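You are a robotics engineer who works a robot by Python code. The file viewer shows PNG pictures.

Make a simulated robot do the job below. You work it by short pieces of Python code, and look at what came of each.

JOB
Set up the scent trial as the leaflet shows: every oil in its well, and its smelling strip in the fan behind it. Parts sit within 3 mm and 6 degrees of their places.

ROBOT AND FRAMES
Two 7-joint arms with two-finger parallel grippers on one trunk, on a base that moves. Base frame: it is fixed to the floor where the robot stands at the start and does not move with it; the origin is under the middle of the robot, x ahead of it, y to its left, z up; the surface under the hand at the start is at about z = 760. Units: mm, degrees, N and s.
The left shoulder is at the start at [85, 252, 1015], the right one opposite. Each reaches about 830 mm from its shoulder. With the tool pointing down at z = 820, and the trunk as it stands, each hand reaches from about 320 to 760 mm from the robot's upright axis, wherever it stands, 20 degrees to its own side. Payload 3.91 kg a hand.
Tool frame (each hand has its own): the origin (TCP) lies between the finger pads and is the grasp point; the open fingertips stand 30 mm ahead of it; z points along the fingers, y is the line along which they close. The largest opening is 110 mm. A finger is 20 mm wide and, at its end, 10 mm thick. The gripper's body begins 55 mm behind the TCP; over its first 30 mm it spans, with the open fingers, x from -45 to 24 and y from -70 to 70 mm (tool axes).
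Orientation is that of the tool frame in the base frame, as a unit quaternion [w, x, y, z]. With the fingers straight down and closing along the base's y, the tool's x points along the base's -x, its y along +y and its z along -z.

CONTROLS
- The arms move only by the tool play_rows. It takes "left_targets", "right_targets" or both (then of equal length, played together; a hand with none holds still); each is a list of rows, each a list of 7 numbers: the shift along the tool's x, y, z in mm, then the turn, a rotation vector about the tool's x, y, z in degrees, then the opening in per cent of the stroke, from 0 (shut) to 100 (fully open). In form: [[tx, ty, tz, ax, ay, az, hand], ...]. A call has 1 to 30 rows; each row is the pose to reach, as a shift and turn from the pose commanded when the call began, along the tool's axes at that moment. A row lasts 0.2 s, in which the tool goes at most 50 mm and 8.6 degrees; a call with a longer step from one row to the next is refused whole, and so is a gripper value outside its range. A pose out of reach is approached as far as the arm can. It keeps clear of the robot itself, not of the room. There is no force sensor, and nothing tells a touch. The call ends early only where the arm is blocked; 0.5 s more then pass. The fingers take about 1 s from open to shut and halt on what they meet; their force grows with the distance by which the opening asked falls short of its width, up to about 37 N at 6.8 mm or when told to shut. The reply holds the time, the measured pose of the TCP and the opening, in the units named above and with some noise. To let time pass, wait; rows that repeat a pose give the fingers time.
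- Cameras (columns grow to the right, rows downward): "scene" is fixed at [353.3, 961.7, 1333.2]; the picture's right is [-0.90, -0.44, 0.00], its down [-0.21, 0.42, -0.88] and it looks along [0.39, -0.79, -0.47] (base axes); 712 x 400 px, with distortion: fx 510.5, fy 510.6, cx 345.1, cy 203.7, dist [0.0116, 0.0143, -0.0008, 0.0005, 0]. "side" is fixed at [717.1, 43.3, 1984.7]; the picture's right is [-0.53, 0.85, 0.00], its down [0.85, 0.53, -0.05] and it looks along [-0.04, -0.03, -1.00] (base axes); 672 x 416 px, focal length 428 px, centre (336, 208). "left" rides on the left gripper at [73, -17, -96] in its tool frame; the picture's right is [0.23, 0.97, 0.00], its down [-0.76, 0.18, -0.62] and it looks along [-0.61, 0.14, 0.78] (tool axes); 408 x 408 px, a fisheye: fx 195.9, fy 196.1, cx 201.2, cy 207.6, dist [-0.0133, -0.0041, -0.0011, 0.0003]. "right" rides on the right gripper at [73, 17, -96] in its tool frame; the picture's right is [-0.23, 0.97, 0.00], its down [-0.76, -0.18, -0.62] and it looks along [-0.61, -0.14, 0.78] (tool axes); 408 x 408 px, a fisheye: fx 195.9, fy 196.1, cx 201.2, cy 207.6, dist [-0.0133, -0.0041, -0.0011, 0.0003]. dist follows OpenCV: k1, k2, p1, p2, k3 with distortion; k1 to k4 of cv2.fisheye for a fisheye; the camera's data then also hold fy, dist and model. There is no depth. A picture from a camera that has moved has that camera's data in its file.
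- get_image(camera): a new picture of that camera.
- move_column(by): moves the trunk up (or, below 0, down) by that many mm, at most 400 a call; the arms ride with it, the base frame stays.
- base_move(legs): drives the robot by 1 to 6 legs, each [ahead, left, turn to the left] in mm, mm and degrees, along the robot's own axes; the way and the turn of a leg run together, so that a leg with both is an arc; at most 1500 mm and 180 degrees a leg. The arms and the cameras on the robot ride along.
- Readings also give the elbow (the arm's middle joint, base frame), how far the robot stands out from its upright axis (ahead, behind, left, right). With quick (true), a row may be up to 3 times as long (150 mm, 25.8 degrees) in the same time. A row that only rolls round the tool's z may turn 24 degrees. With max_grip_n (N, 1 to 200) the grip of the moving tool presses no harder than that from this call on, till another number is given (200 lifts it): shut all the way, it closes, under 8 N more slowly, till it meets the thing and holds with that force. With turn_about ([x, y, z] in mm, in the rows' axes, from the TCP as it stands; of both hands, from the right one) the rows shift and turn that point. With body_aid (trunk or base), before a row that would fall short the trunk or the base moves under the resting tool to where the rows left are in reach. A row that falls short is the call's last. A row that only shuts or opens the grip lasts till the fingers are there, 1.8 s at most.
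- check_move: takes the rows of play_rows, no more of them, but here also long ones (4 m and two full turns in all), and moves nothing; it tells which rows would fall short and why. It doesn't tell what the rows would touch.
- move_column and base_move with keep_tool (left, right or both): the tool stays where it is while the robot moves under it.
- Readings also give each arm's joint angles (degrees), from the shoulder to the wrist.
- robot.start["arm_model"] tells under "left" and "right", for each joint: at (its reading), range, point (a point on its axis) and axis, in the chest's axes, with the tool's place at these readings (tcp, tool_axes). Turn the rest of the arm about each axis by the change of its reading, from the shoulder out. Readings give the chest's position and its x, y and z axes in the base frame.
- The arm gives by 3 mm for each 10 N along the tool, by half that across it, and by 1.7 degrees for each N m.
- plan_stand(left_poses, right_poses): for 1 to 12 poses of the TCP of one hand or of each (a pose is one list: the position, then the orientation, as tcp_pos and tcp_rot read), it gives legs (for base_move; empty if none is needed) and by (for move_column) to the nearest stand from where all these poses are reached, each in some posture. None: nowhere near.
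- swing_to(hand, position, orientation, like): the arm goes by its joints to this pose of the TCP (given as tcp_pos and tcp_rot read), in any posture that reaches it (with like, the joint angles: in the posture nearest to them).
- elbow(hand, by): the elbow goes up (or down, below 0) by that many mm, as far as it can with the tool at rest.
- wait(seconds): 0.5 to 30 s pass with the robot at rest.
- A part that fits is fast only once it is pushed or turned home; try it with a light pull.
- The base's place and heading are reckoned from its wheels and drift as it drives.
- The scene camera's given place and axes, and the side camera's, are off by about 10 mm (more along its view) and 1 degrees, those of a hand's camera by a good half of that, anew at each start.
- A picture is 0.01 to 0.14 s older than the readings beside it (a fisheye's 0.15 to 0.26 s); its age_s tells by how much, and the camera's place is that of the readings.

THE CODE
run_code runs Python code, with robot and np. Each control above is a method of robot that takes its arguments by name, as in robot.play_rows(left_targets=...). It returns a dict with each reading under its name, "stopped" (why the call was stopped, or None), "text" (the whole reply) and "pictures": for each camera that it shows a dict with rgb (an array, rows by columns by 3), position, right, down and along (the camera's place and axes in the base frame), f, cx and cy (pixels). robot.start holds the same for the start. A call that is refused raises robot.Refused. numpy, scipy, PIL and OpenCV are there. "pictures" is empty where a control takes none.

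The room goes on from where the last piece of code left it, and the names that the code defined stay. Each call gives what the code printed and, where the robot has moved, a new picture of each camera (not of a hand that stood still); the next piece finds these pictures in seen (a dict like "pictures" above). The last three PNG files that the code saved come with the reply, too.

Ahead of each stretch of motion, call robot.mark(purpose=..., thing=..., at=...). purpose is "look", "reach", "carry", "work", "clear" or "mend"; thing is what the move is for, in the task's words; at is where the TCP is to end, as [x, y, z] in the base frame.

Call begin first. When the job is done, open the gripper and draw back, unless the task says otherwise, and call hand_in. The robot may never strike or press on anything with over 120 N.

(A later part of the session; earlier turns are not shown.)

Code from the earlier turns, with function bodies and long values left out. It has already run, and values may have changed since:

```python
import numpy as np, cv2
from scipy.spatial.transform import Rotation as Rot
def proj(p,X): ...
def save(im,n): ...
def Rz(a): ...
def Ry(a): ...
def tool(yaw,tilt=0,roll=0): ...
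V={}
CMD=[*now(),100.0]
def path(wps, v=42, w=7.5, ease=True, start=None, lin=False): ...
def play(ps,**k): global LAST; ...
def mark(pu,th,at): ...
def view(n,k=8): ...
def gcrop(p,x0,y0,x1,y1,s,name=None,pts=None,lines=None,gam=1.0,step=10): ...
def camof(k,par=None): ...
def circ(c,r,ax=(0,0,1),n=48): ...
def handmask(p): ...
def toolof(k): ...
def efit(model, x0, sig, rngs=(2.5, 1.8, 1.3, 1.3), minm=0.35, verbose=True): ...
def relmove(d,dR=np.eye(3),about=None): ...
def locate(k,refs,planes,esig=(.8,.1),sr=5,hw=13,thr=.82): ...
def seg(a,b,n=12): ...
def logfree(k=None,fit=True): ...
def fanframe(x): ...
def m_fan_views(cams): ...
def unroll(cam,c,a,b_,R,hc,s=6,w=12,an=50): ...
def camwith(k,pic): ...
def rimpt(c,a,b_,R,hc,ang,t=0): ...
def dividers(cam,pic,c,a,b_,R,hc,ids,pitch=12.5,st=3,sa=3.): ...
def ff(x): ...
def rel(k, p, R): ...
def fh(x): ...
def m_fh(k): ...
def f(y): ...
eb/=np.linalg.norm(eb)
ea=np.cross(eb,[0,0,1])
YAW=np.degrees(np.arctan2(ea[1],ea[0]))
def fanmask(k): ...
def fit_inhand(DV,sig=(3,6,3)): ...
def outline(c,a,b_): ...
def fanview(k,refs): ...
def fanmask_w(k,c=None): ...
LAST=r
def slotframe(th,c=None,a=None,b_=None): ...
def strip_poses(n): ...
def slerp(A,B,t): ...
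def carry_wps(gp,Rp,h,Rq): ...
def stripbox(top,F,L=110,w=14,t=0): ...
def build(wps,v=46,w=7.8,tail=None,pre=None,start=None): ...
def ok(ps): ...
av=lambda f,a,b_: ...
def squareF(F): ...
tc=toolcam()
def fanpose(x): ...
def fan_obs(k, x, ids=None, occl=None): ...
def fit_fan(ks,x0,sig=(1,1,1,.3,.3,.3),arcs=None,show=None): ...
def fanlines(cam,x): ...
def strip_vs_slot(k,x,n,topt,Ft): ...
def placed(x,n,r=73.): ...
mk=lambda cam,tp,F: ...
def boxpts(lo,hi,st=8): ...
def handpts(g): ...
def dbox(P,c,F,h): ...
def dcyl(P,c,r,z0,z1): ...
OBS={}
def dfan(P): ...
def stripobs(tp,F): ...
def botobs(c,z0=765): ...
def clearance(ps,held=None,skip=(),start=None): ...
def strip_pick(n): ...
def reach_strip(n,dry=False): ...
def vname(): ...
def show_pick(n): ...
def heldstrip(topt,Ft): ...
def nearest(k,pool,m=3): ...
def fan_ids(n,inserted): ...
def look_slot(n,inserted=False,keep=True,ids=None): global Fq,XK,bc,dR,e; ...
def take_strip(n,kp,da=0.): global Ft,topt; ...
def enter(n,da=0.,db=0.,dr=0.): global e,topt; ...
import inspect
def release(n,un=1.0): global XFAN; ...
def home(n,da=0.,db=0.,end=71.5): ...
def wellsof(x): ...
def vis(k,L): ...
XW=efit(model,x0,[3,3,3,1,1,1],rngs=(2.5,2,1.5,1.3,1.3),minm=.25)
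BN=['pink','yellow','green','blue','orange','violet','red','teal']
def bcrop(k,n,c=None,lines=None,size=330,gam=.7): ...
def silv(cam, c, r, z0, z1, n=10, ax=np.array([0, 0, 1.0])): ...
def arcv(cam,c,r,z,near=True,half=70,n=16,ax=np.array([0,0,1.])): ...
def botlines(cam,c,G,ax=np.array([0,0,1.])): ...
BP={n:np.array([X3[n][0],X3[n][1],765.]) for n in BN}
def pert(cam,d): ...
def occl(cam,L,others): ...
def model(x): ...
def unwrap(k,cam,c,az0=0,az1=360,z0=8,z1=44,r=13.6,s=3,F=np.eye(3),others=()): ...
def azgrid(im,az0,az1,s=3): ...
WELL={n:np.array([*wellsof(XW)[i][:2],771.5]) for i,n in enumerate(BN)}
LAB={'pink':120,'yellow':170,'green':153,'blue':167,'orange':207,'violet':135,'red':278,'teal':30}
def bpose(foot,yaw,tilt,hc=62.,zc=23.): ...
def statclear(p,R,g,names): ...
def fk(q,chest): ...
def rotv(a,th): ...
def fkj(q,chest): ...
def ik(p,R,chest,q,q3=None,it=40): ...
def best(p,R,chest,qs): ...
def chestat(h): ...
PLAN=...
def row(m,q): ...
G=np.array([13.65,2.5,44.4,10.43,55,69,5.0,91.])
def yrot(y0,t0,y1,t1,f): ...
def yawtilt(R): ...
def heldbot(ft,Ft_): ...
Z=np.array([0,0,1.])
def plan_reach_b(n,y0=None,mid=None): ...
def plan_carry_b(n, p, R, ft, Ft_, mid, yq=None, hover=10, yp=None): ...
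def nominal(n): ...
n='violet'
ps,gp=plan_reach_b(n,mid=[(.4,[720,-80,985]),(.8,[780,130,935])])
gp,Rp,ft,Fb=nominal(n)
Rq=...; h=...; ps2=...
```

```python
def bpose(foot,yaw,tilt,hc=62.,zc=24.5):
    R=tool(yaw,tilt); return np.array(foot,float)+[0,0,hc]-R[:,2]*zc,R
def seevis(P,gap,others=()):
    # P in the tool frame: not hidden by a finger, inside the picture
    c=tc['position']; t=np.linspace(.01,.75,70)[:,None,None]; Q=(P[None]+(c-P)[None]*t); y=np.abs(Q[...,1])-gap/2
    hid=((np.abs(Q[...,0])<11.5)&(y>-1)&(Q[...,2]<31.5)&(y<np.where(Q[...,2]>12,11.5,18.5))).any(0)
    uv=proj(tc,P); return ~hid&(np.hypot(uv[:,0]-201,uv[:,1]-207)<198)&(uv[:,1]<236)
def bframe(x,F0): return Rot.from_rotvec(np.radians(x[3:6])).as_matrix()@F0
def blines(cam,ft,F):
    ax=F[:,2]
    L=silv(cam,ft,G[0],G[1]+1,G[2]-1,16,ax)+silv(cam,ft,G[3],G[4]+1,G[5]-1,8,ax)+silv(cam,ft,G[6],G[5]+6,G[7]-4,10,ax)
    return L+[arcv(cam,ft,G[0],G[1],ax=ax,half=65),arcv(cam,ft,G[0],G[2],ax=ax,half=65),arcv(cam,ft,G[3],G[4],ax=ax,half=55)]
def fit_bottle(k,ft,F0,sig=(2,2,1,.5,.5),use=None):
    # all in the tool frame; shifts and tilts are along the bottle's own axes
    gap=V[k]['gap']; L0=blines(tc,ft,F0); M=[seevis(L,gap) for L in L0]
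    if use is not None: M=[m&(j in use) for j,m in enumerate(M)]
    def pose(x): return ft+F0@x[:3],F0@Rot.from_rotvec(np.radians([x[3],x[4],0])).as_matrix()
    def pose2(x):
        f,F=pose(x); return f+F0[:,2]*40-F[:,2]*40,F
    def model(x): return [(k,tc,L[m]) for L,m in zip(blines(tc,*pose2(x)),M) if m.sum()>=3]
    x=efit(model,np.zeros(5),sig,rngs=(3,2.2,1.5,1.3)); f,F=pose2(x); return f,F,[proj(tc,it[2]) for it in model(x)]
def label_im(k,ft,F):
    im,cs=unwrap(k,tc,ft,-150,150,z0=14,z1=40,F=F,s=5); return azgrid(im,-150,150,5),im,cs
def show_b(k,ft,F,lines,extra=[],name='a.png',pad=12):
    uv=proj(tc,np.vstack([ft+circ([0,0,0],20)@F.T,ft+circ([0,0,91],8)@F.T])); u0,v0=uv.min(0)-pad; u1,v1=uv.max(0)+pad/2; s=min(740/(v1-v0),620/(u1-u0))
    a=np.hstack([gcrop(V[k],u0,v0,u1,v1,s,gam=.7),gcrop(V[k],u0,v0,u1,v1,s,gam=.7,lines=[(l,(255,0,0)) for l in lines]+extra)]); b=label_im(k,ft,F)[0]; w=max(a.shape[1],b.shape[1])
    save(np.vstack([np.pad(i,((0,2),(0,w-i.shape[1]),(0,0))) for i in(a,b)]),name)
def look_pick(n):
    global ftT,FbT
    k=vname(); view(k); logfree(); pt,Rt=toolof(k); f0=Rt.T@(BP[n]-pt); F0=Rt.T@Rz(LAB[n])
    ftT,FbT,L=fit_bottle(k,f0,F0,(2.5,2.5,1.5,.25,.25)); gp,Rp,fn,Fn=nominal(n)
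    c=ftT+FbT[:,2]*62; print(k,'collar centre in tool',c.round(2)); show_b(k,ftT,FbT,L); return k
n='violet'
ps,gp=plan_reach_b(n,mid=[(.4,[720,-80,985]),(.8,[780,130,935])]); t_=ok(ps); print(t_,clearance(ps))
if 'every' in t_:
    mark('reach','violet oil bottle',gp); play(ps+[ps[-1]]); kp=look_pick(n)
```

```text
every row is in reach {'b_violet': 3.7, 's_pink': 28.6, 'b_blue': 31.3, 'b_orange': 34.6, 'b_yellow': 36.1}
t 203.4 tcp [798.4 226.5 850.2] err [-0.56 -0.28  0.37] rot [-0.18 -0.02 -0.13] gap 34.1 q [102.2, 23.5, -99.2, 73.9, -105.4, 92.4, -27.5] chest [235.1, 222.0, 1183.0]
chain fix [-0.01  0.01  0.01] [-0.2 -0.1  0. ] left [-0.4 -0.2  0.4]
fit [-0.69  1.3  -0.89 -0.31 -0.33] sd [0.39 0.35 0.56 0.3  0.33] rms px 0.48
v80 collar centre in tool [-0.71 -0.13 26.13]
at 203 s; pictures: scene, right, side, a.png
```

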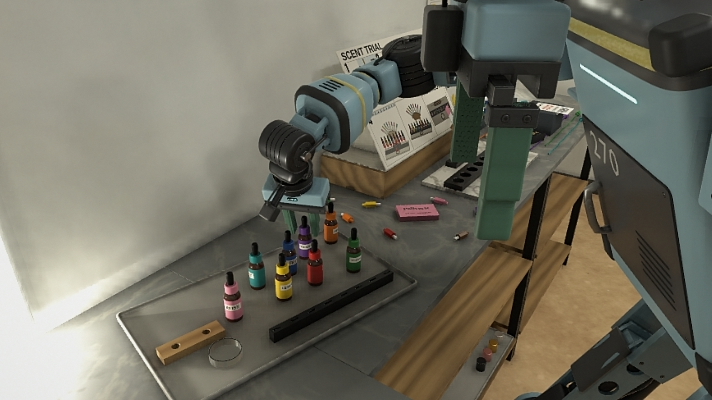

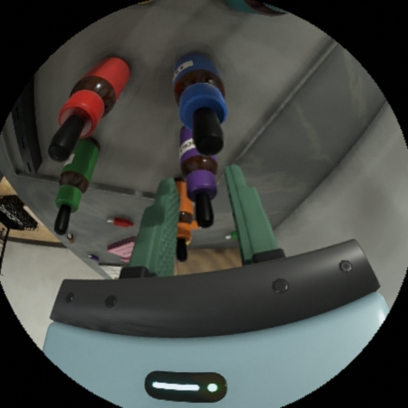

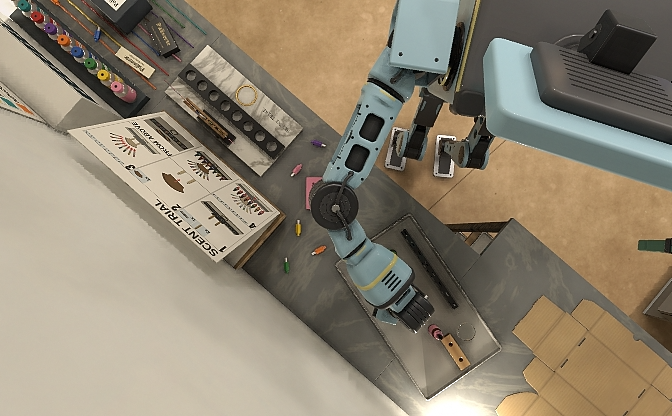

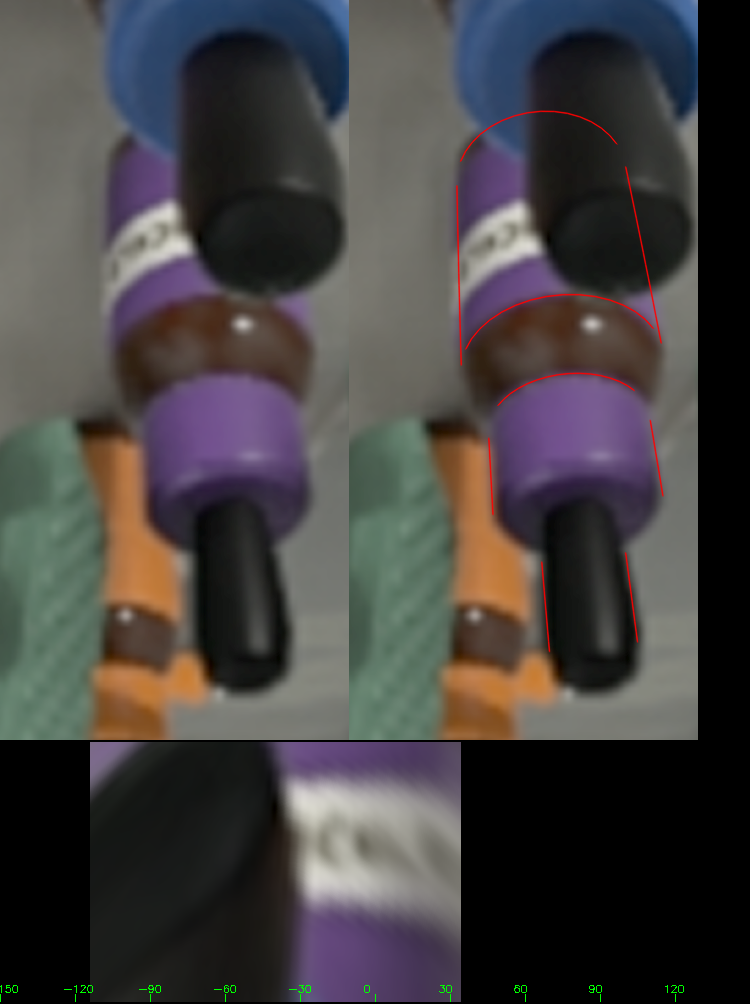

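```python
def take_b(n,mid,yp=None,go=True,rot=0.,lift=106):
    global ftT,FbT
    R=CMD[1]; c=ftT+FbT[:,2]*62; d=(c-[0,0,24.5])*[.7,1,.7]; p=CMD[0]+R@d; ft=ftT-d; Fb=FbT@Rz(rot)
    ps,h,Rq=plan_carry_b(n,p,R,ft,Fb,[(m[0],m[1] if i else p+m[1]) for i,m in enumerate(mid)],yp=yp)
    t_=ok(ps+[(h-Z*25,Rq,0)]); cl=clearance(ps,heldbot(ft,Fb),skip=('b_'+n,),start=[p,R,0]); print(len(ps),t_[:300],cl)
    if 'every' not in t_ or min(cl.values())<7 or not go: return False
    ftT,FbT=ft,Fb
    mark('reach',n+' oil bottle',p); play([(p,R,26/1.1),(p,R,0),(p,R,0)],max_grip_n=22); OBS.pop('b_'+n)
    if not 16<LAST['right_finger_gap']<22.5: print('bad grip'); return False
    mark('carry',n+' oil bottle',h-Z*24.5); play(ps+[ps[-1]]*2); return True
WELLV=['v21','v24','v13','v5','v28','v33']
def racklines(x):
    Rr=Rz(x[3]); c=x[:3]; return [seg(c+Rr@[s*RW,-175,0],c+Rr@[s*RW,175,0],60) for s in(-1,1)]
RW=22.
def look_well(n,fitb=True,loc=True):
    global ftT,FbT,eb_,dRb,fw
    k=vname(); view(k); m=handmask(V[k])
    if fitb: ftT,FbT,L=fit_bottle(k,ftT,FbT,(1.5,.7,1.2,1.,.6))
    else: L=[proj(tc,l) for l in blines(tc,ftT,FbT)]
    cv2.fillConvexPoly(m,cv2.convexHull(proj(tc,ftT+np.vstack([circ([0,0,0],16),circ([0,0,90],14)])@FbT.T).astype(np.int32)),0)
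    cam=camof(k)
    for o in DONE:
        cv2.fillConvexPoly(m,cv2.convexHull(proj(cam,WELL[o]+np.vstack([circ([0,0,12],16),circ([0,0,55],15),circ([0,0,92],7)])).astype(np.int32)),0)
    if loc: locate(k,nearest(k,WELLV,4),['slab','leaf','tabR','tabM'])
    cam=camof(k); pt,Rt=toolof(k); fw=pt+Rt@ftT; Fw=Rt@FbT; eb_=(fw-WELL[n])@Rz(YAW); dRb=Rz(170)@Fw.T
    print(k,'foot vs well (a,b,z)',eb_.round(2),'turn needed',np.degrees(Rot.from_matrix(dRb).as_rotvec()).round(2),'collar',(ftT+FbT[:,2]*62).round(1))
    show_b(k,ftT,FbT,L,[proj(cam,circ(c,XW[5]+1)) for c in wellsof(XW)]+[proj(cam,l) for l in racklines(XW)],pad=26); return k
DONE=[]
if take_b(n,[(0.05,[-6,-8,107]),(.35,[690,20,945]),(.7,[600,-200,915]),(.95,[565,-370,905])]): logfree(); kh=look_well(n)
```

```text
23 every row is in reach {'held/rack': 10.0, 'held/b_orange': 11.0, 's_orange': 29.3, 's_blue': 30.0, 'fan': 32.2}
t 204.5 tcp [798.8 227.8 848.1] err [ 0.03  1.87 -0.85] rot [-0.17 -0.1  -0.09] gap 19.6 q [102.2, 23.7, -99.3, 73.9, -105.5, 92.3, -27.6] chest [235.0, 222.0, 1183.0]
t 209.6 tcp [ 566.6 -438.7  881.1] err [ 0.32 -1.77 -0.24] rot [-0.2   0.03 -0.13] gap 19.6 q [101.9, 133.8, -109.3, 104.7, -105.5, 45.6, -136.4] chest [234.6, 222.0, 1182.5]
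chain fix [-0.01 -0.02  0.01] [ 0.2 -0.  -0. ] left [ 0.1 -1.7 -0.2]
fit [ 2.69 -1.73  4.96  2.94  2.53] sd [0.5  0.4  0.74 0.27 0.29] rms px 0.6
slab {'v13': 10, 'v21': 10, 'v24': 13, 'v5': 12} leaf {} tabR {'v13': 5, 'v21': 3, 'v24': 6, 'v5': 4} tabM 0 
v81 [ 0.52 -0.32  0.19 -0.07  0.    0.  ]
v81 foot vs well (a,b,z) [ 0.28 -2.69 29.61] turn needed [3.6  1.94 0.12] collar [ 2.4  0.5 18.8]
at 210 s; pictures: scene, right, side, a.png
```

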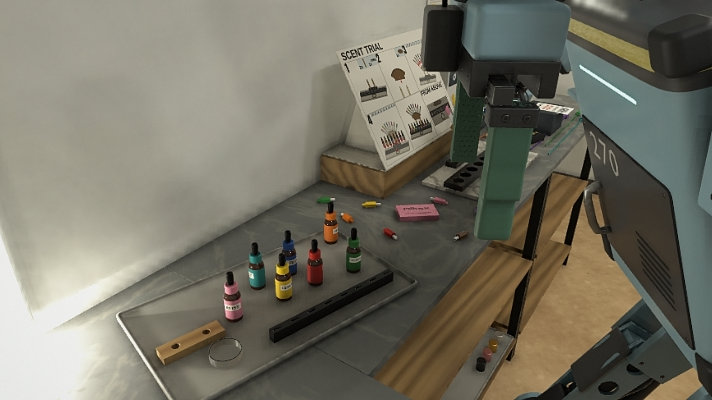

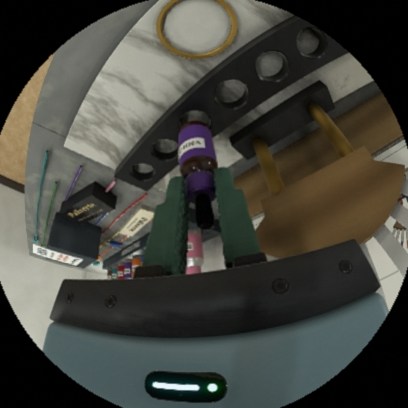

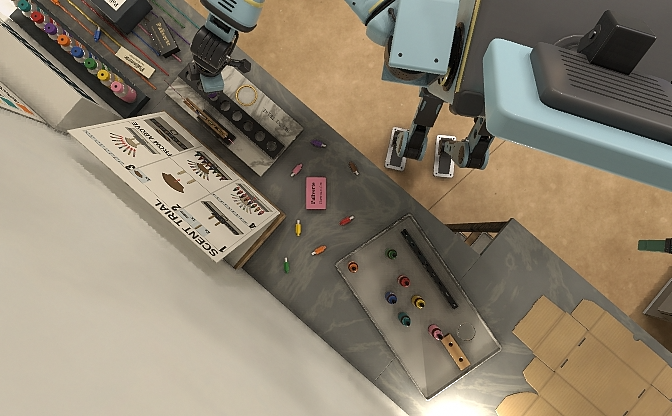

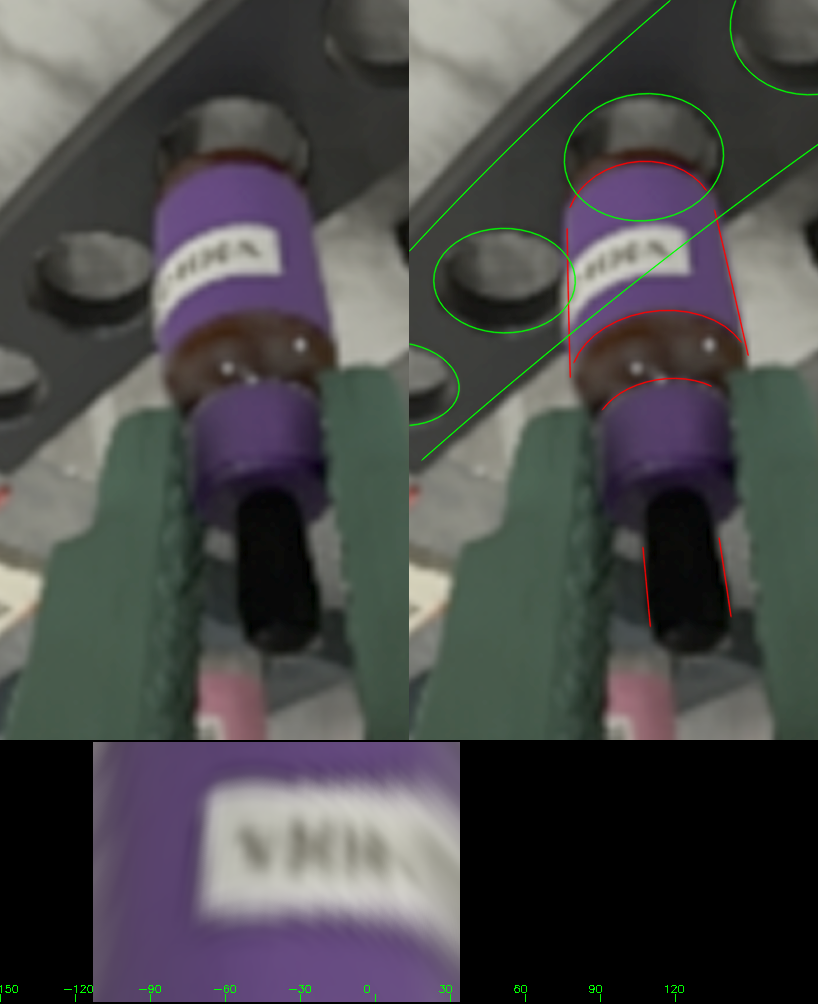

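```python
pt,Rt=toolof(kp); f0=Rt.T@(BP[n]-pt); F0=Rt.T@Rz(LAB[n]); print('kinematic collar at pick',(f0+F0[:,2]*62).round(2))
ft0=np.array([0,0,24.8])-F0[:,2]*62
def model(x):
    global G
    G=np.array([x[0],x[1],x[2],x[3],x[4],69,x[5],91.]); F=Rot.from_rotvec(np.radians([x[9],x[10],0])).as_matrix()@F0; f=np.array([0,0,24.8])+x[6:9]-F[:,2]*62
    Ls=blines(tc,f,F)+[arcv(tc,f,G[0]-.3,x[11],ax=F[:,2],half=45)]
    return [(kh,tc,L[m]) for L,m in zip(Ls,MM) if m.sum()>=3]
G=np.array([14,4.,45,10.5,55.5,69,5.0,91.]); MM=[seevis(L,19.6) for L in blines(tc,ft0,F0)]+[np.ones(16,bool)]
L0=[proj(tc,it[2]) for it in model(np.r_[14,4,45,10.5,55.5,5,0,0,0,0,0,0.5])]
x=efit(model,np.r_[14,4,45,10.5,55.5,5,0,0,0,0,0,0.5],[1,3,2,1,2,1,1,.6,.5,.3,.3,.3],rngs=(2.5,1.8,1.3,1.2))
L1=[proj(tc,it[2]) for it in model(x)]
save(np.hstack([gcrop(V[kh],170,105,225,235,8,gam=.6),gcrop(V[kh],170,105,225,235,8,gam=.6,lines=L0),gcrop(V[kh],170,105,225,235,8,gam=.6,lines=L1)]),'a.png')
```

```text
kinematic collar at pick [ 0.34  0.63 24.79]
fit [ 1.436e+01  5.900e+00  4.511e+01  1.058e+01  5.503e+01  5.190e+00
 -5.700e-01 -2.700e-01 -6.000e-02  6.600e-01  5.000e-02  5.300e-01] sd [0.11 0.4  0.43 0.56 0.74 0.08 0.35 0.08 0.5  0.11 0.29 0.29] rms px 0.41
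at 210 s; pictures: a.png
```

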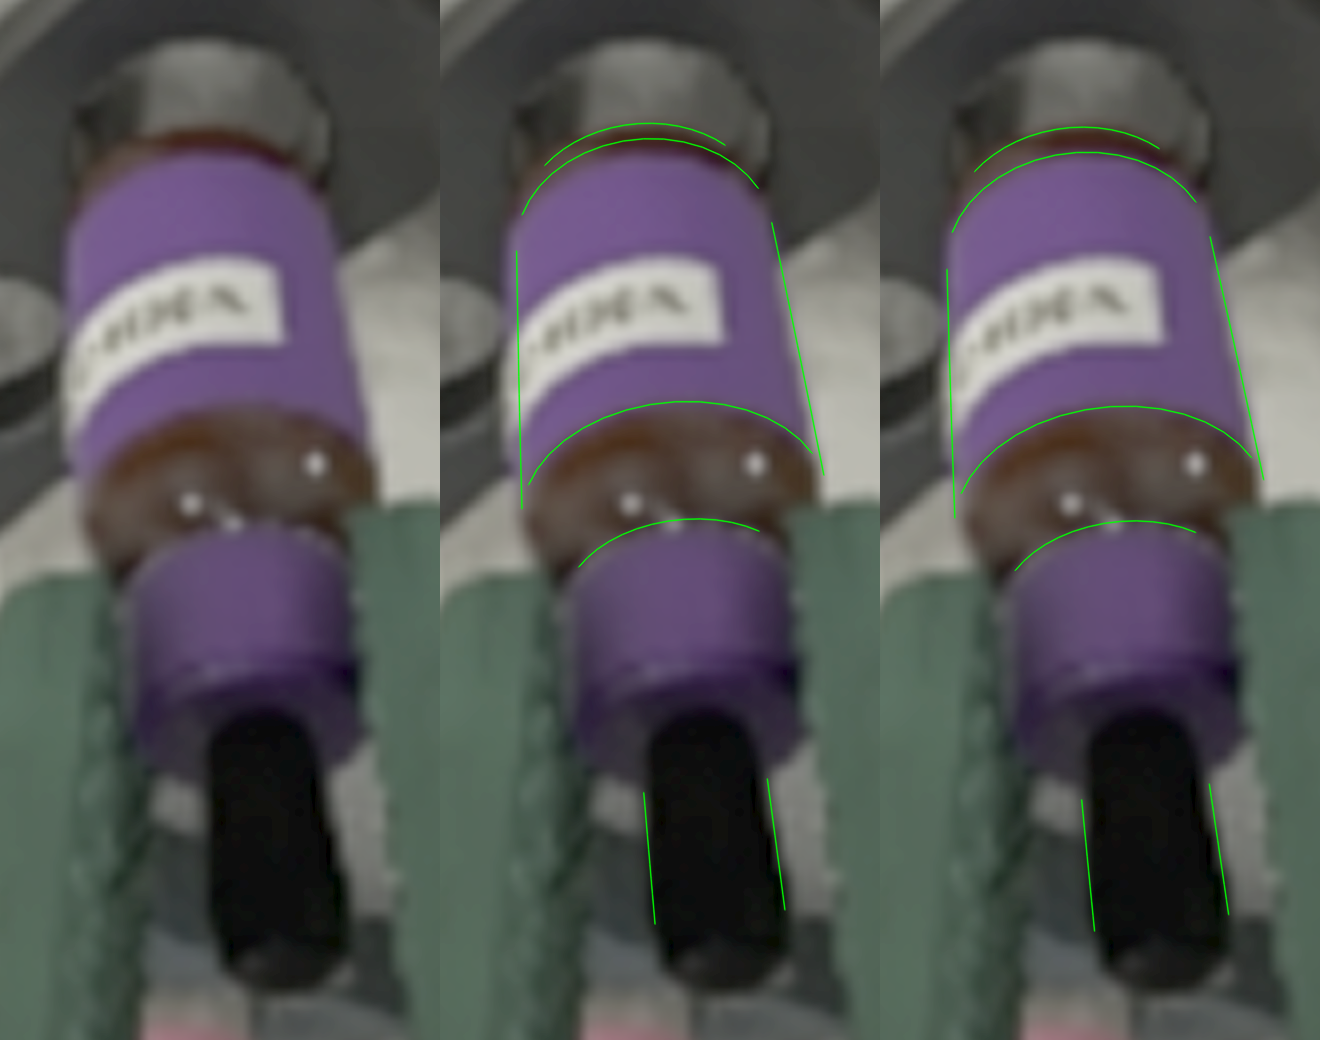

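```python
G=np.array([14.3,5.8,45.1,10.5,55,69,5.15,91.])
def blines(cam,ft,F):
    ax=F[:,2]
    L=silv(cam,ft,G[0],G[1]+1,G[2]-1,16,ax)+silv(cam,ft,G[3],G[4]+1,G[5]-1,8,ax)+silv(cam,ft,G[6],G[5]+6,G[7]-4,10,ax)
    return L+[arcv(cam,ft,G[0],G[1],ax=ax,half=65),arcv(cam,ft,G[0],G[2],ax=ax,half=65),arcv(cam,ft,G[3],G[4],ax=ax,half=55)]
def fit_bottle(k,ft,F0,sig=(2,2,1,.5,.5),others=(),zmin=None):
    gap=V[k]['gap']; L0=blines(tc,ft,F0); M=[seevis(L,gap) for L in L0]
    if len(others) or zmin:
        pt,Rt=toolof(k); cam=camof(k)
        if len(others): M=[m&occl(cam,pt+L@Rt.T,others) for m,L in zip(M,L0)]
        if zmin: M=[m&((pt+L@Rt.T)[:,2]>zmin) for m,L in zip(M,L0)]
    def pose(x):
        F=F0@Rot.from_rotvec(np.radians([x[3],x[4],0])).as_matrix(); return ft+F0@x[:3]+F0[:,2]*62-F[:,2]*62,F
    def model(x): return [(k,tc,L[m]) for L,m in zip(blines(tc,*pose(x)),M) if m.sum()>=3]
    x=efit(model,np.zeros(5),sig,rngs=(3,2.2,1.5,1.3)); f,F=pose(x); return f,F,[proj(tc,it[2]) for it in model(x)]
def state_b(k,n):
    global eb_,dRb,fw
    pt,Rt=toolof(k); fw=pt+Rt@ftT; Fw=Rt@FbT; eb_=(fw-WELL[n])@Rz(YAW); dRb=Rz(170)@Fw.T
    print(k,'foot vs well (a,b,z)',eb_.round(2),'turn needed',np.degrees(Rot.from_matrix(dRb).as_rotvec()).round(2),'collar',(ftT+FbT[:,2]*62).round(1))
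def look_well(n,sig=(1.,1.,.15,.5,.5),zmin=None):
    global ftT,FbT
    k=vname(); view(k); m=handmask(V[k])
    ftT,FbT,L=fit_bottle(k,ftT,FbT,sig,zmin=zmin)
    cv2.fillConvexPoly(m,cv2.convexHull(proj(tc,ftT+np.vstack([circ([0,0,0],16),circ([0,0,90],14)])@FbT.T).astype(np.int32)),0)
    cam=camof(k)
    for o in DONE:
        cv2.fillConvexPoly(m,cv2.convexHull(proj(cam,WELL[o]+np.vstack([circ([0,0,12],16),circ([0,0,55],15),circ([0,0,92],7)])).astype(np.int32)),0)
    locate(k,nearest(k,WELLV,4),['slab','tabR','tabM']); cam=camof(k); state_b(k,n); fit_row(k,n)
    show_b(k,ftT,FbT,L,[proj(cam,circ(c,XW[5]+1)) for c in wellsof(XW)]+[proj(cam,l) for l in racklines(XW)],pad=26); return k
def fit_row(k,n):
    # direct check: shift of the well rims and the ring against the map
    cam=camof(k); m=handmask(V[k]); it=[]
    def good(L):
        uv=proj(cam,L); u=np.clip(uv.round().astype(int),0,407); return (cv2.erode(m,np.ones((5,5)))[u[:,1],u[:,0]]>0)&(np.hypot(uv[:,0]-201,uv[:,1]-207)<198)&(uv.min(1)>2)
    for o,c in zip(BN,wellsof(XW)):
        if o in DONE or np.linalg.norm(c[:2]-WELL[n][:2])>100: continue
        L=circ(c,XW[5],n=40); g=good(L)
        for run in np.split(np.arange(40),np.where(np.diff(g))[0]+1):
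            if g[run[0]] and len(run)>=4: it.append(L[run])
    if not it: return
    print('rims',end=' '); return efit(lambda x:[(k,cam,L+Rz(YAW)@[x[0],x[1],0]) for L in it],[0,0],[1,1],rngs=(2,1.5,1.3),minm=.25)
ftT,FbT,L=fit_bottle(kh,ft0,F0,(1.,1.,.15,.5,.5)); state_b(kh,n); fit_row(kh,n)
def enter_b(n,da=0.,db=0.,rot=0.,zs=(20,16,12.5,9.5,9.5,9.5)):
    global FbT
    FbT=FbT@Rz(rot); dR=Rz(-rot)@dRb
    p,R=relmove(-ea*(eb_[0]+da)-eb*(eb_[1]+db),dR,about=CMD[0]+CMD[1]@ftT); z0=eb_[2]
    mark('carry',n+' oil bottle',p-Z*z0); play([(p-Z*(z0-z),R,0) for z in (z0-1.2,)+tuple(zs)])
    return look_well(n,(.4,.4,.1,.3,.3),zmin=788)
print(ea,eb)
```

```text
fit [-0.39  0.59  0.05  0.48 -0.42] sd [0.15 0.13 0.16 0.16 0.17] rms px 0.45
v81 foot vs well (a,b,z) [ 1.27 -3.7  24.72] turn needed [ 1.04 -0.27  0.13] collar [-0.6 -0.3 25. ]
rims fit [-0.63 -0.61] sd [0.09 0.07] rms px 0.57
[ 0.98481022 -0.17363419  0.        ] [0.17363419 0.98481022 0.        ]
at 210 s; pictures: none, as the robot has not moved
```

```python
k=enter_b(n,.35,.35,2)
```

```text
t 211.1 tcp [ 564.9 -434.3  869.9] err [-0.34  0.44  3.75] rot [-0.19 -0.15  0.17] gap 19.6 q [103.8, 133.4, -111.9, 104.2, -106.6, 45.0, -134.3] chest [233.0, 222.2, 1183.5]
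fit [ 0.07 -0.04  0.05 -0.01 -0.01] sd [0.11 0.1  0.11 0.14 0.14] rms px 0.43
slab {'v13': 9, 'v21': 8, 'v24': 10, 'v5': 8} tabR {'v13': 6, 'v21': 3, 'v24': 5, 'v5': 4} tabM 0 
v82 [ 0.21 -1.56 -0.72 -0.11  0.07  0.04]
v82 foot vs well (a,b,z) [-1.13  0.5  12.64] turn needed [ 0.03  0.13 -0.35] collar [-0.6 -0.3 24.9]
rims fit [-0.96 -0.9 ] sd [0.1  0.07] rms px 0.58
at 211 s; pictures: scene, right, side, a.png
```

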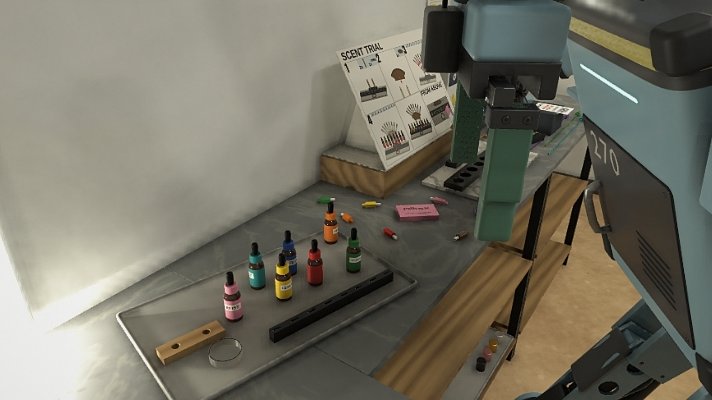

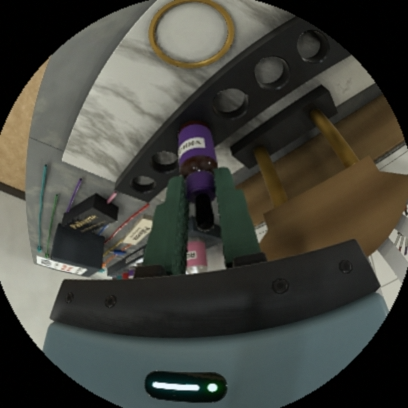

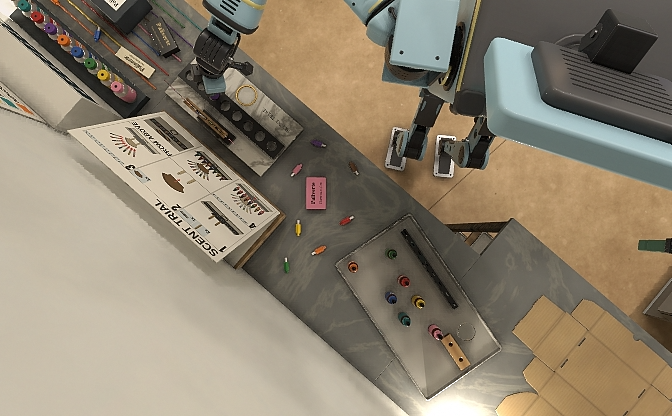

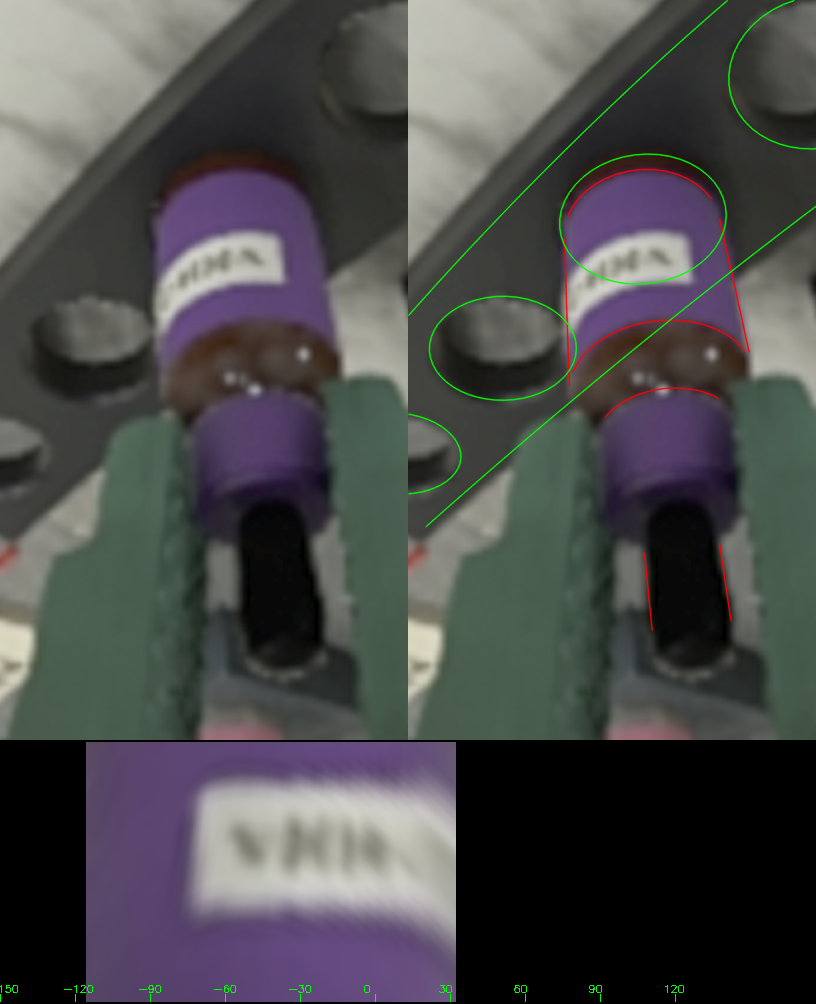

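```python
cam=camof(k); B=(150,85,260,180)
save(np.vstack([np.hstack([gcrop(V[j],*B,6,gam=.45),gcrop(V[j],*B,6,gam=.45,lines=[proj(camof(j),circ(c,r)) for c in wellsof(XW) for r in(14.7,)]+[(proj(tc,ftT+circ([0,0,0],14)@FbT.T),(255,0,0))])]) for j in(kh,k)]),'a.png')
```

```text
at 211 s; pictures: a.png
```

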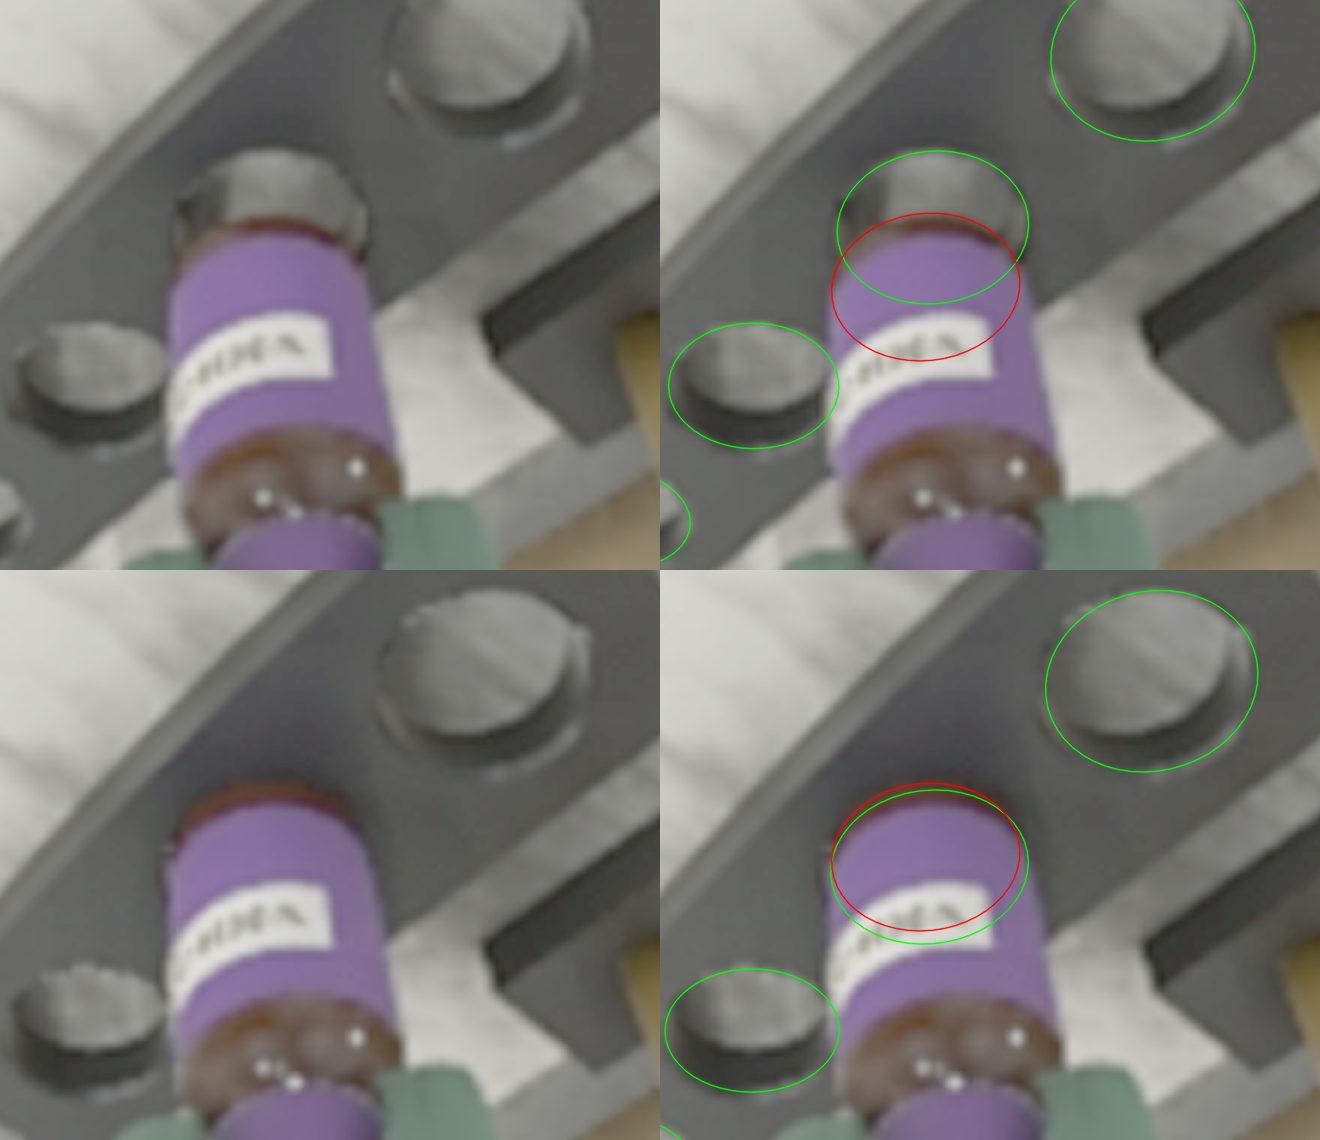

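```python
p,R=CMD[0].copy(),CMD[1]; d=ea*1.25-eb*.55
mark('mend',n+' oil bottle',p+d-Z*3)
play([(p+d*.8+Z*2.2,R,0),(p+d*1.25+Z*1.5,R,0),(p+d*1.1,R,0),(p+d-Z*2,R,0),(p+d-Z*2,R,0)])
k=look_well(n,(.4,.4,.1,.3,.3),zmin=788)
```

```text
t 212.2 tcp [ 566.3 -434.   869.8] err [-0.01  1.54  5.59] rot [-0.41 -0.08  0.06] gap 19.6 q [103.6, 133.0, -112.0, 103.9, -107.0, 44.8, -133.8] chest [232.5, 222.7, 1183.6]
fit [ 0.04 -0.04  0.06 -0.39 -0.69] sd [0.12 0.11 0.12 0.16 0.16] rms px 0.45
slab {'v13': 7, 'v21': 9, 'v24': 13, 'v5': 12} tabR {'v13': 4, 'v21': 3, 'v24': 6, 'v5': 5} tabM 0 
v83 [-0.1  -1.82 -0.89 -0.15  0.09  0.08]
v83 foot vs well (a,b,z) [-0.85  0.82 12.42] turn needed [-0.21 -0.59 -0.27] collar [-0.5 -0.3 24.8]
rims fit [-0.95 -0.6 ] sd [0.09 0.07] rms px 0.59
at 212 s; pictures: scene, side, a.png
```

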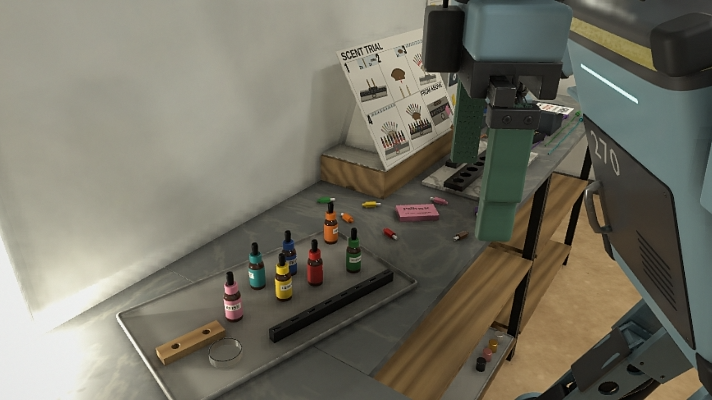

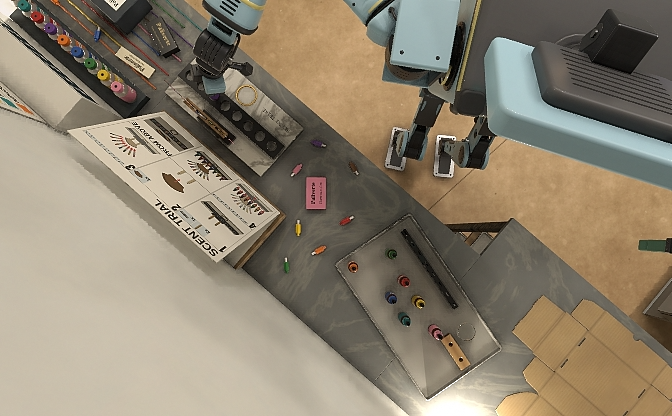

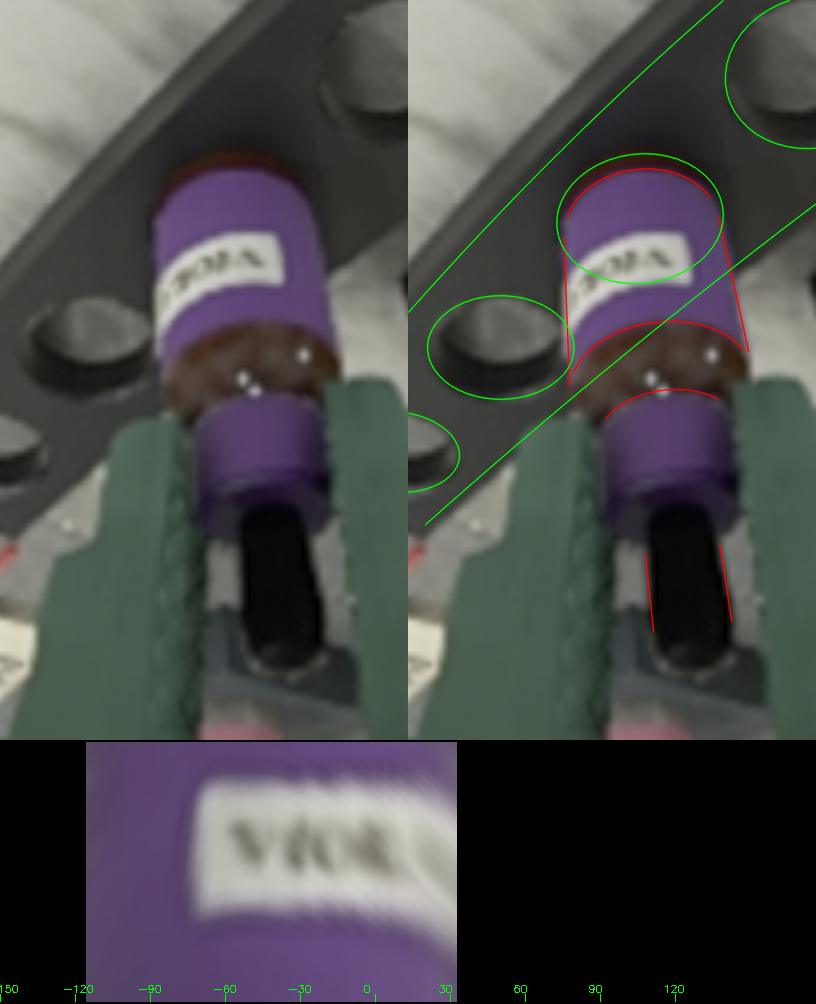

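```python
p,R=CMD[0].copy(),CMD[1]
mark('mend',n+' oil bottle',p+Z*8)
play([(p+Z*5,R,0),(p+Z*8,R,0),(p+Z*8,R,0),(p+Z*8,R,0)])
k=look_well(n,(.4,.4,.1,.5,.5))
B=(150,85,260,180)
save(np.hstack([gcrop(V[k],*B,6,gam=.45),gcrop(V[k],*B,6,gam=.45,lines=[proj(camof(k),circ(c,r)) for c in wellsof(XW) for r in(14.7,)]+[(proj(tc,ftT+circ([0,0,0],14)@FbT.T),(255,0,0))])]),'a.png')
```

```text
t 213.4 tcp [ 567.1 -436.1  871.6] err [ 0.77 -0.58 -0.58] rot [ 0.05 -0.06  0.13] gap 19.6 q [103.1, 133.2, -111.3, 104.0, -105.9, 45.0, -134.5] chest [233.4, 221.8, 1183.5]
fit [ 0.02 -0.    0.05 -0.3  -0.63] sd [0.11 0.1  0.11 0.16 0.17] rms px 0.43
slab {'v13': 9, 'v21': 10, 'v24': 13, 'v5': 13} tabR {'v13': 5, 'v21': 4, 'v24': 6, 'v5': 6} tabM 0 
v84 [ 0.08 -0.39 -0.46 -0.11  0.07  0.02]
v84 foot vs well (a,b,z) [-0.66  1.34 14.66] turn needed [-1.11 -1.15 -0.29] collar [-0.5 -0.3 24.8]
rims fit [-0.56 -0.39] sd [0.08 0.07] rms px 0.59
at 213 s; pictures: scene, side, a.png
```

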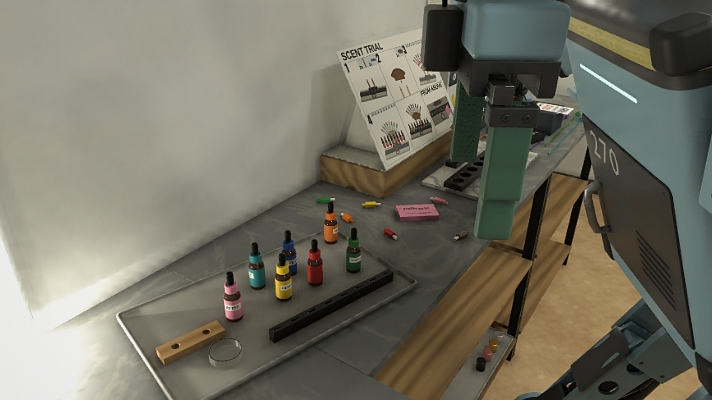

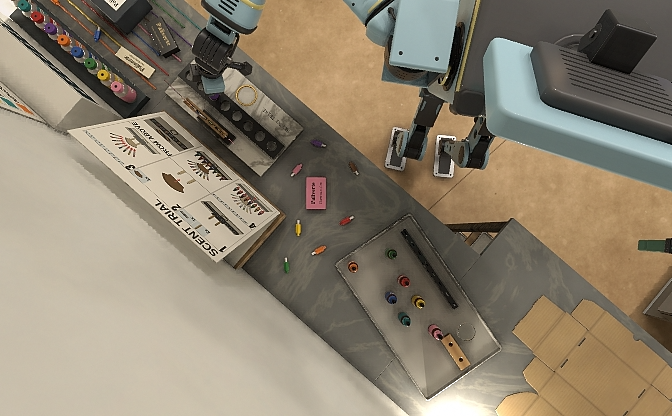

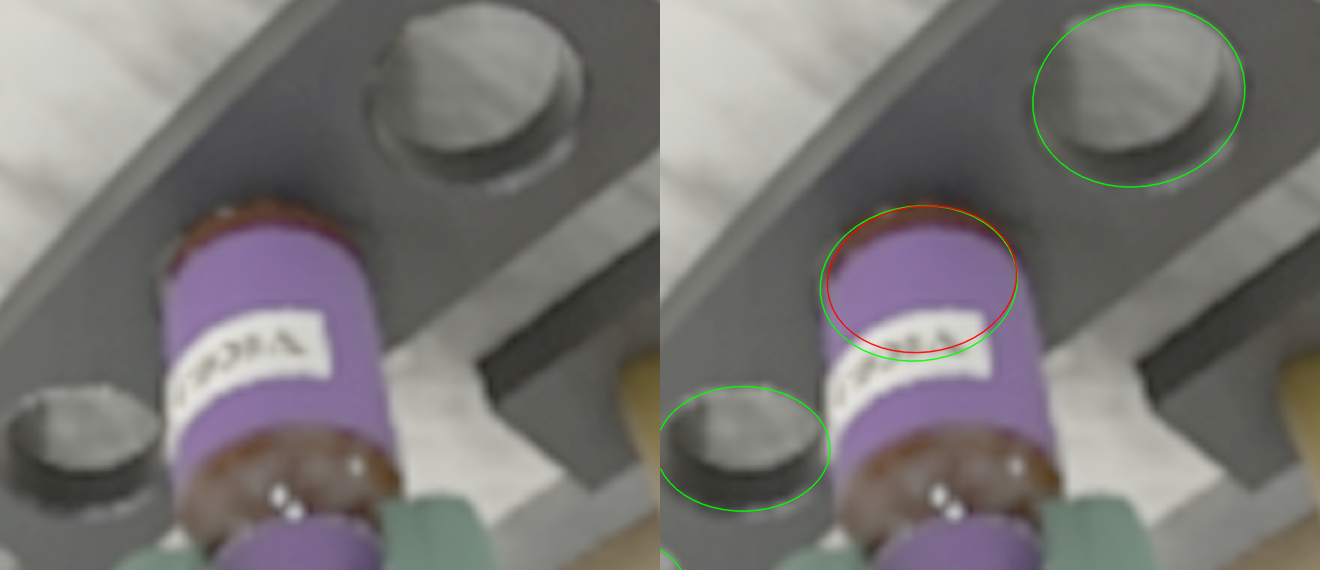

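```python
def wellarcs(cam,c,r,zt,zf):
    d=cam['position'][:2]-c[:2]; D=np.linalg.norm(d); H=cam['position'][2]-zt; off=(zt-zf)*D/H; half=np.degrees(np.arccos(min(off/2/r,.95)))-14
    return [arcv(cam,[c[0],c[1],0],r,zt,True,half,14),arcv(cam,[c[0],c[1],0],r,zf,False,half,14)]
def goodm(k):
    m=cv2.erode(handmask(V[k]),np.ones((5,5))); cam=camof(k)
    def good(L):
        uv=proj(cam,L); u=np.clip(uv.round().astype(int),0,407); return (m[u[:,1],u[:,0]]>0)&(np.hypot(uv[:,0]-201,uv[:,1]-207)<198)&(uv.min(1)>2)
    return good
def inward(cam,L,c):
    uv=proj(cam,L); tg=uv[-1]-uv[0]; nn=np.array([-tg[1],tg[0]]); return np.array([1,1,1.])/1.7*np.sign(nn@(proj(cam,[c[0],c[1],L[0][2]])-uv[len(uv)//2]))
def rowitems(KS,x,maxd=260,skip=()):
    it=[]
    for k in KS:
        cam=camof(k); g=goodm(k)
        for i,c in enumerate(wellsof(x)):
            d=cam['position']-c; ang=np.degrees(np.arctan2(np.hypot(*d[:2]),d[2]))
            if np.linalg.norm(d)>maxd or ang>52 or BN[i] in skip: continue
            for j,L in enumerate(wellarcs(cam,c,x[5],x[2],x[6])):
                if g(L).all(): it.append((k,i,j,inward(cam,L,c)))
    return it
KS=['v6','v13','v21','v22','v24','v28','v31','v81','v82','v83','v84']; CM={j:camof(j) for j in KS}
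x0=np.r_[XW[:2],784.3,XW[3:5],14.6,771.5]; IT=rowitems(KS,x0,290); print(len(IT))
def model(x):
    Wc=wellsof(x); return [(k_,CM[k_],wellarcs(CM[k_],Wc[i],x[5],x[2],x[6])[j],pol) for k_,i,j,pol in IT]
XW2=efit(model,x0,[2,2,2,.5,.5,1,2],rngs=(2.5,1.8,1.3),minm=.2); print(wellsof(XW2).round(1))
for j in KS:
    IT_=[i for i in IT if i[0]==j]
    if len(IT_)>=3:
        print(j,len(IT_),end=' '); efit(lambda x:[(k_,CM[k_],wellarcs(CM[k_],wellsof(XW2)[i]+Rz(YAW)@[x[0],x[1],0],XW2[5],XW2[2],XW2[6])[jj],pol) for k_,i,jj,pol in IT_],[0,0],[1,1],rngs=(2,1.3),minm=.2)
f_,F_,L=fit_bottle(k,ftT,FbT,(1,1,.1,2,2)); pt,Rt=toolof(k); print((pt+Rt@f_-wellsof(XW2)[5])@Rz(YAW))
cam=camof(k); B=(130,40,320,190)
save(gcrop(V[k],*B,6,gam=.5,lines=[proj(cam,a) for c in wellsof(XW2) for a in wellarcs(cam,c,XW2[5],XW2[2],XW2[6])]+[(l,(255,0,0)) for l in L]),'a.png')
```

```text
82
fit [ 584.75 -379.19  783.33   -9.84   44.15   14.62  772.39] sd [0.04 0.04 0.12 0.03 0.03 0.04 0.11] rms px 0.46
[[ 611.1 -226.9  783.3]
 [ 603.6 -270.4  783.3]
 [ 596.1 -313.9  783.3]
 [ 588.5 -357.4  783.3]
 [ 581.  -400.9  783.3]
 [ 573.4 -444.4  783.3]
 [ 565.9 -487.9  783.3]
 [ 558.3 -531.4  783.3]]
v6 9 fit [-0.03  0.09] sd [0.08 0.06] rms px 0.26
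v13 7 fit [-0.11  0.07] sd [0.08 0.06] rms px 0.28
v21 10 fit [0.37 0.05] sd [0.08 0.06] rms px 0.49
v22 9 fit [ 0.   -0.62] sd [0.08 0.06] rms px 0.36
v24 12 fit [0.85 0.19] sd [0.11 0.07] rms px 0.54
v31 8 fit [0.17 0.57] sd [0.11 0.13] rms px 0.53
v81 6 fit [-0.01  0.1 ] sd [0.08 0.09] rms px 0.27
v82 5 fit [-0.42 -0.35] sd [0.09 0.1 ] rms px 0.29
v83 7 fit [-0.36  0.03] sd [0.08 0.08] rms px 0.29
v84 7 fit [0.05 0.22] sd [0.07 0.09] rms px 0.27
fit [ 0.01 -0.01  0.04 -0.04 -0.05] sd [0.12 0.11 0.11 0.17 0.18] rms px 0.42
[-1.50199591  2.67202603  2.86569648]
at 213 s; pictures: a.png
```

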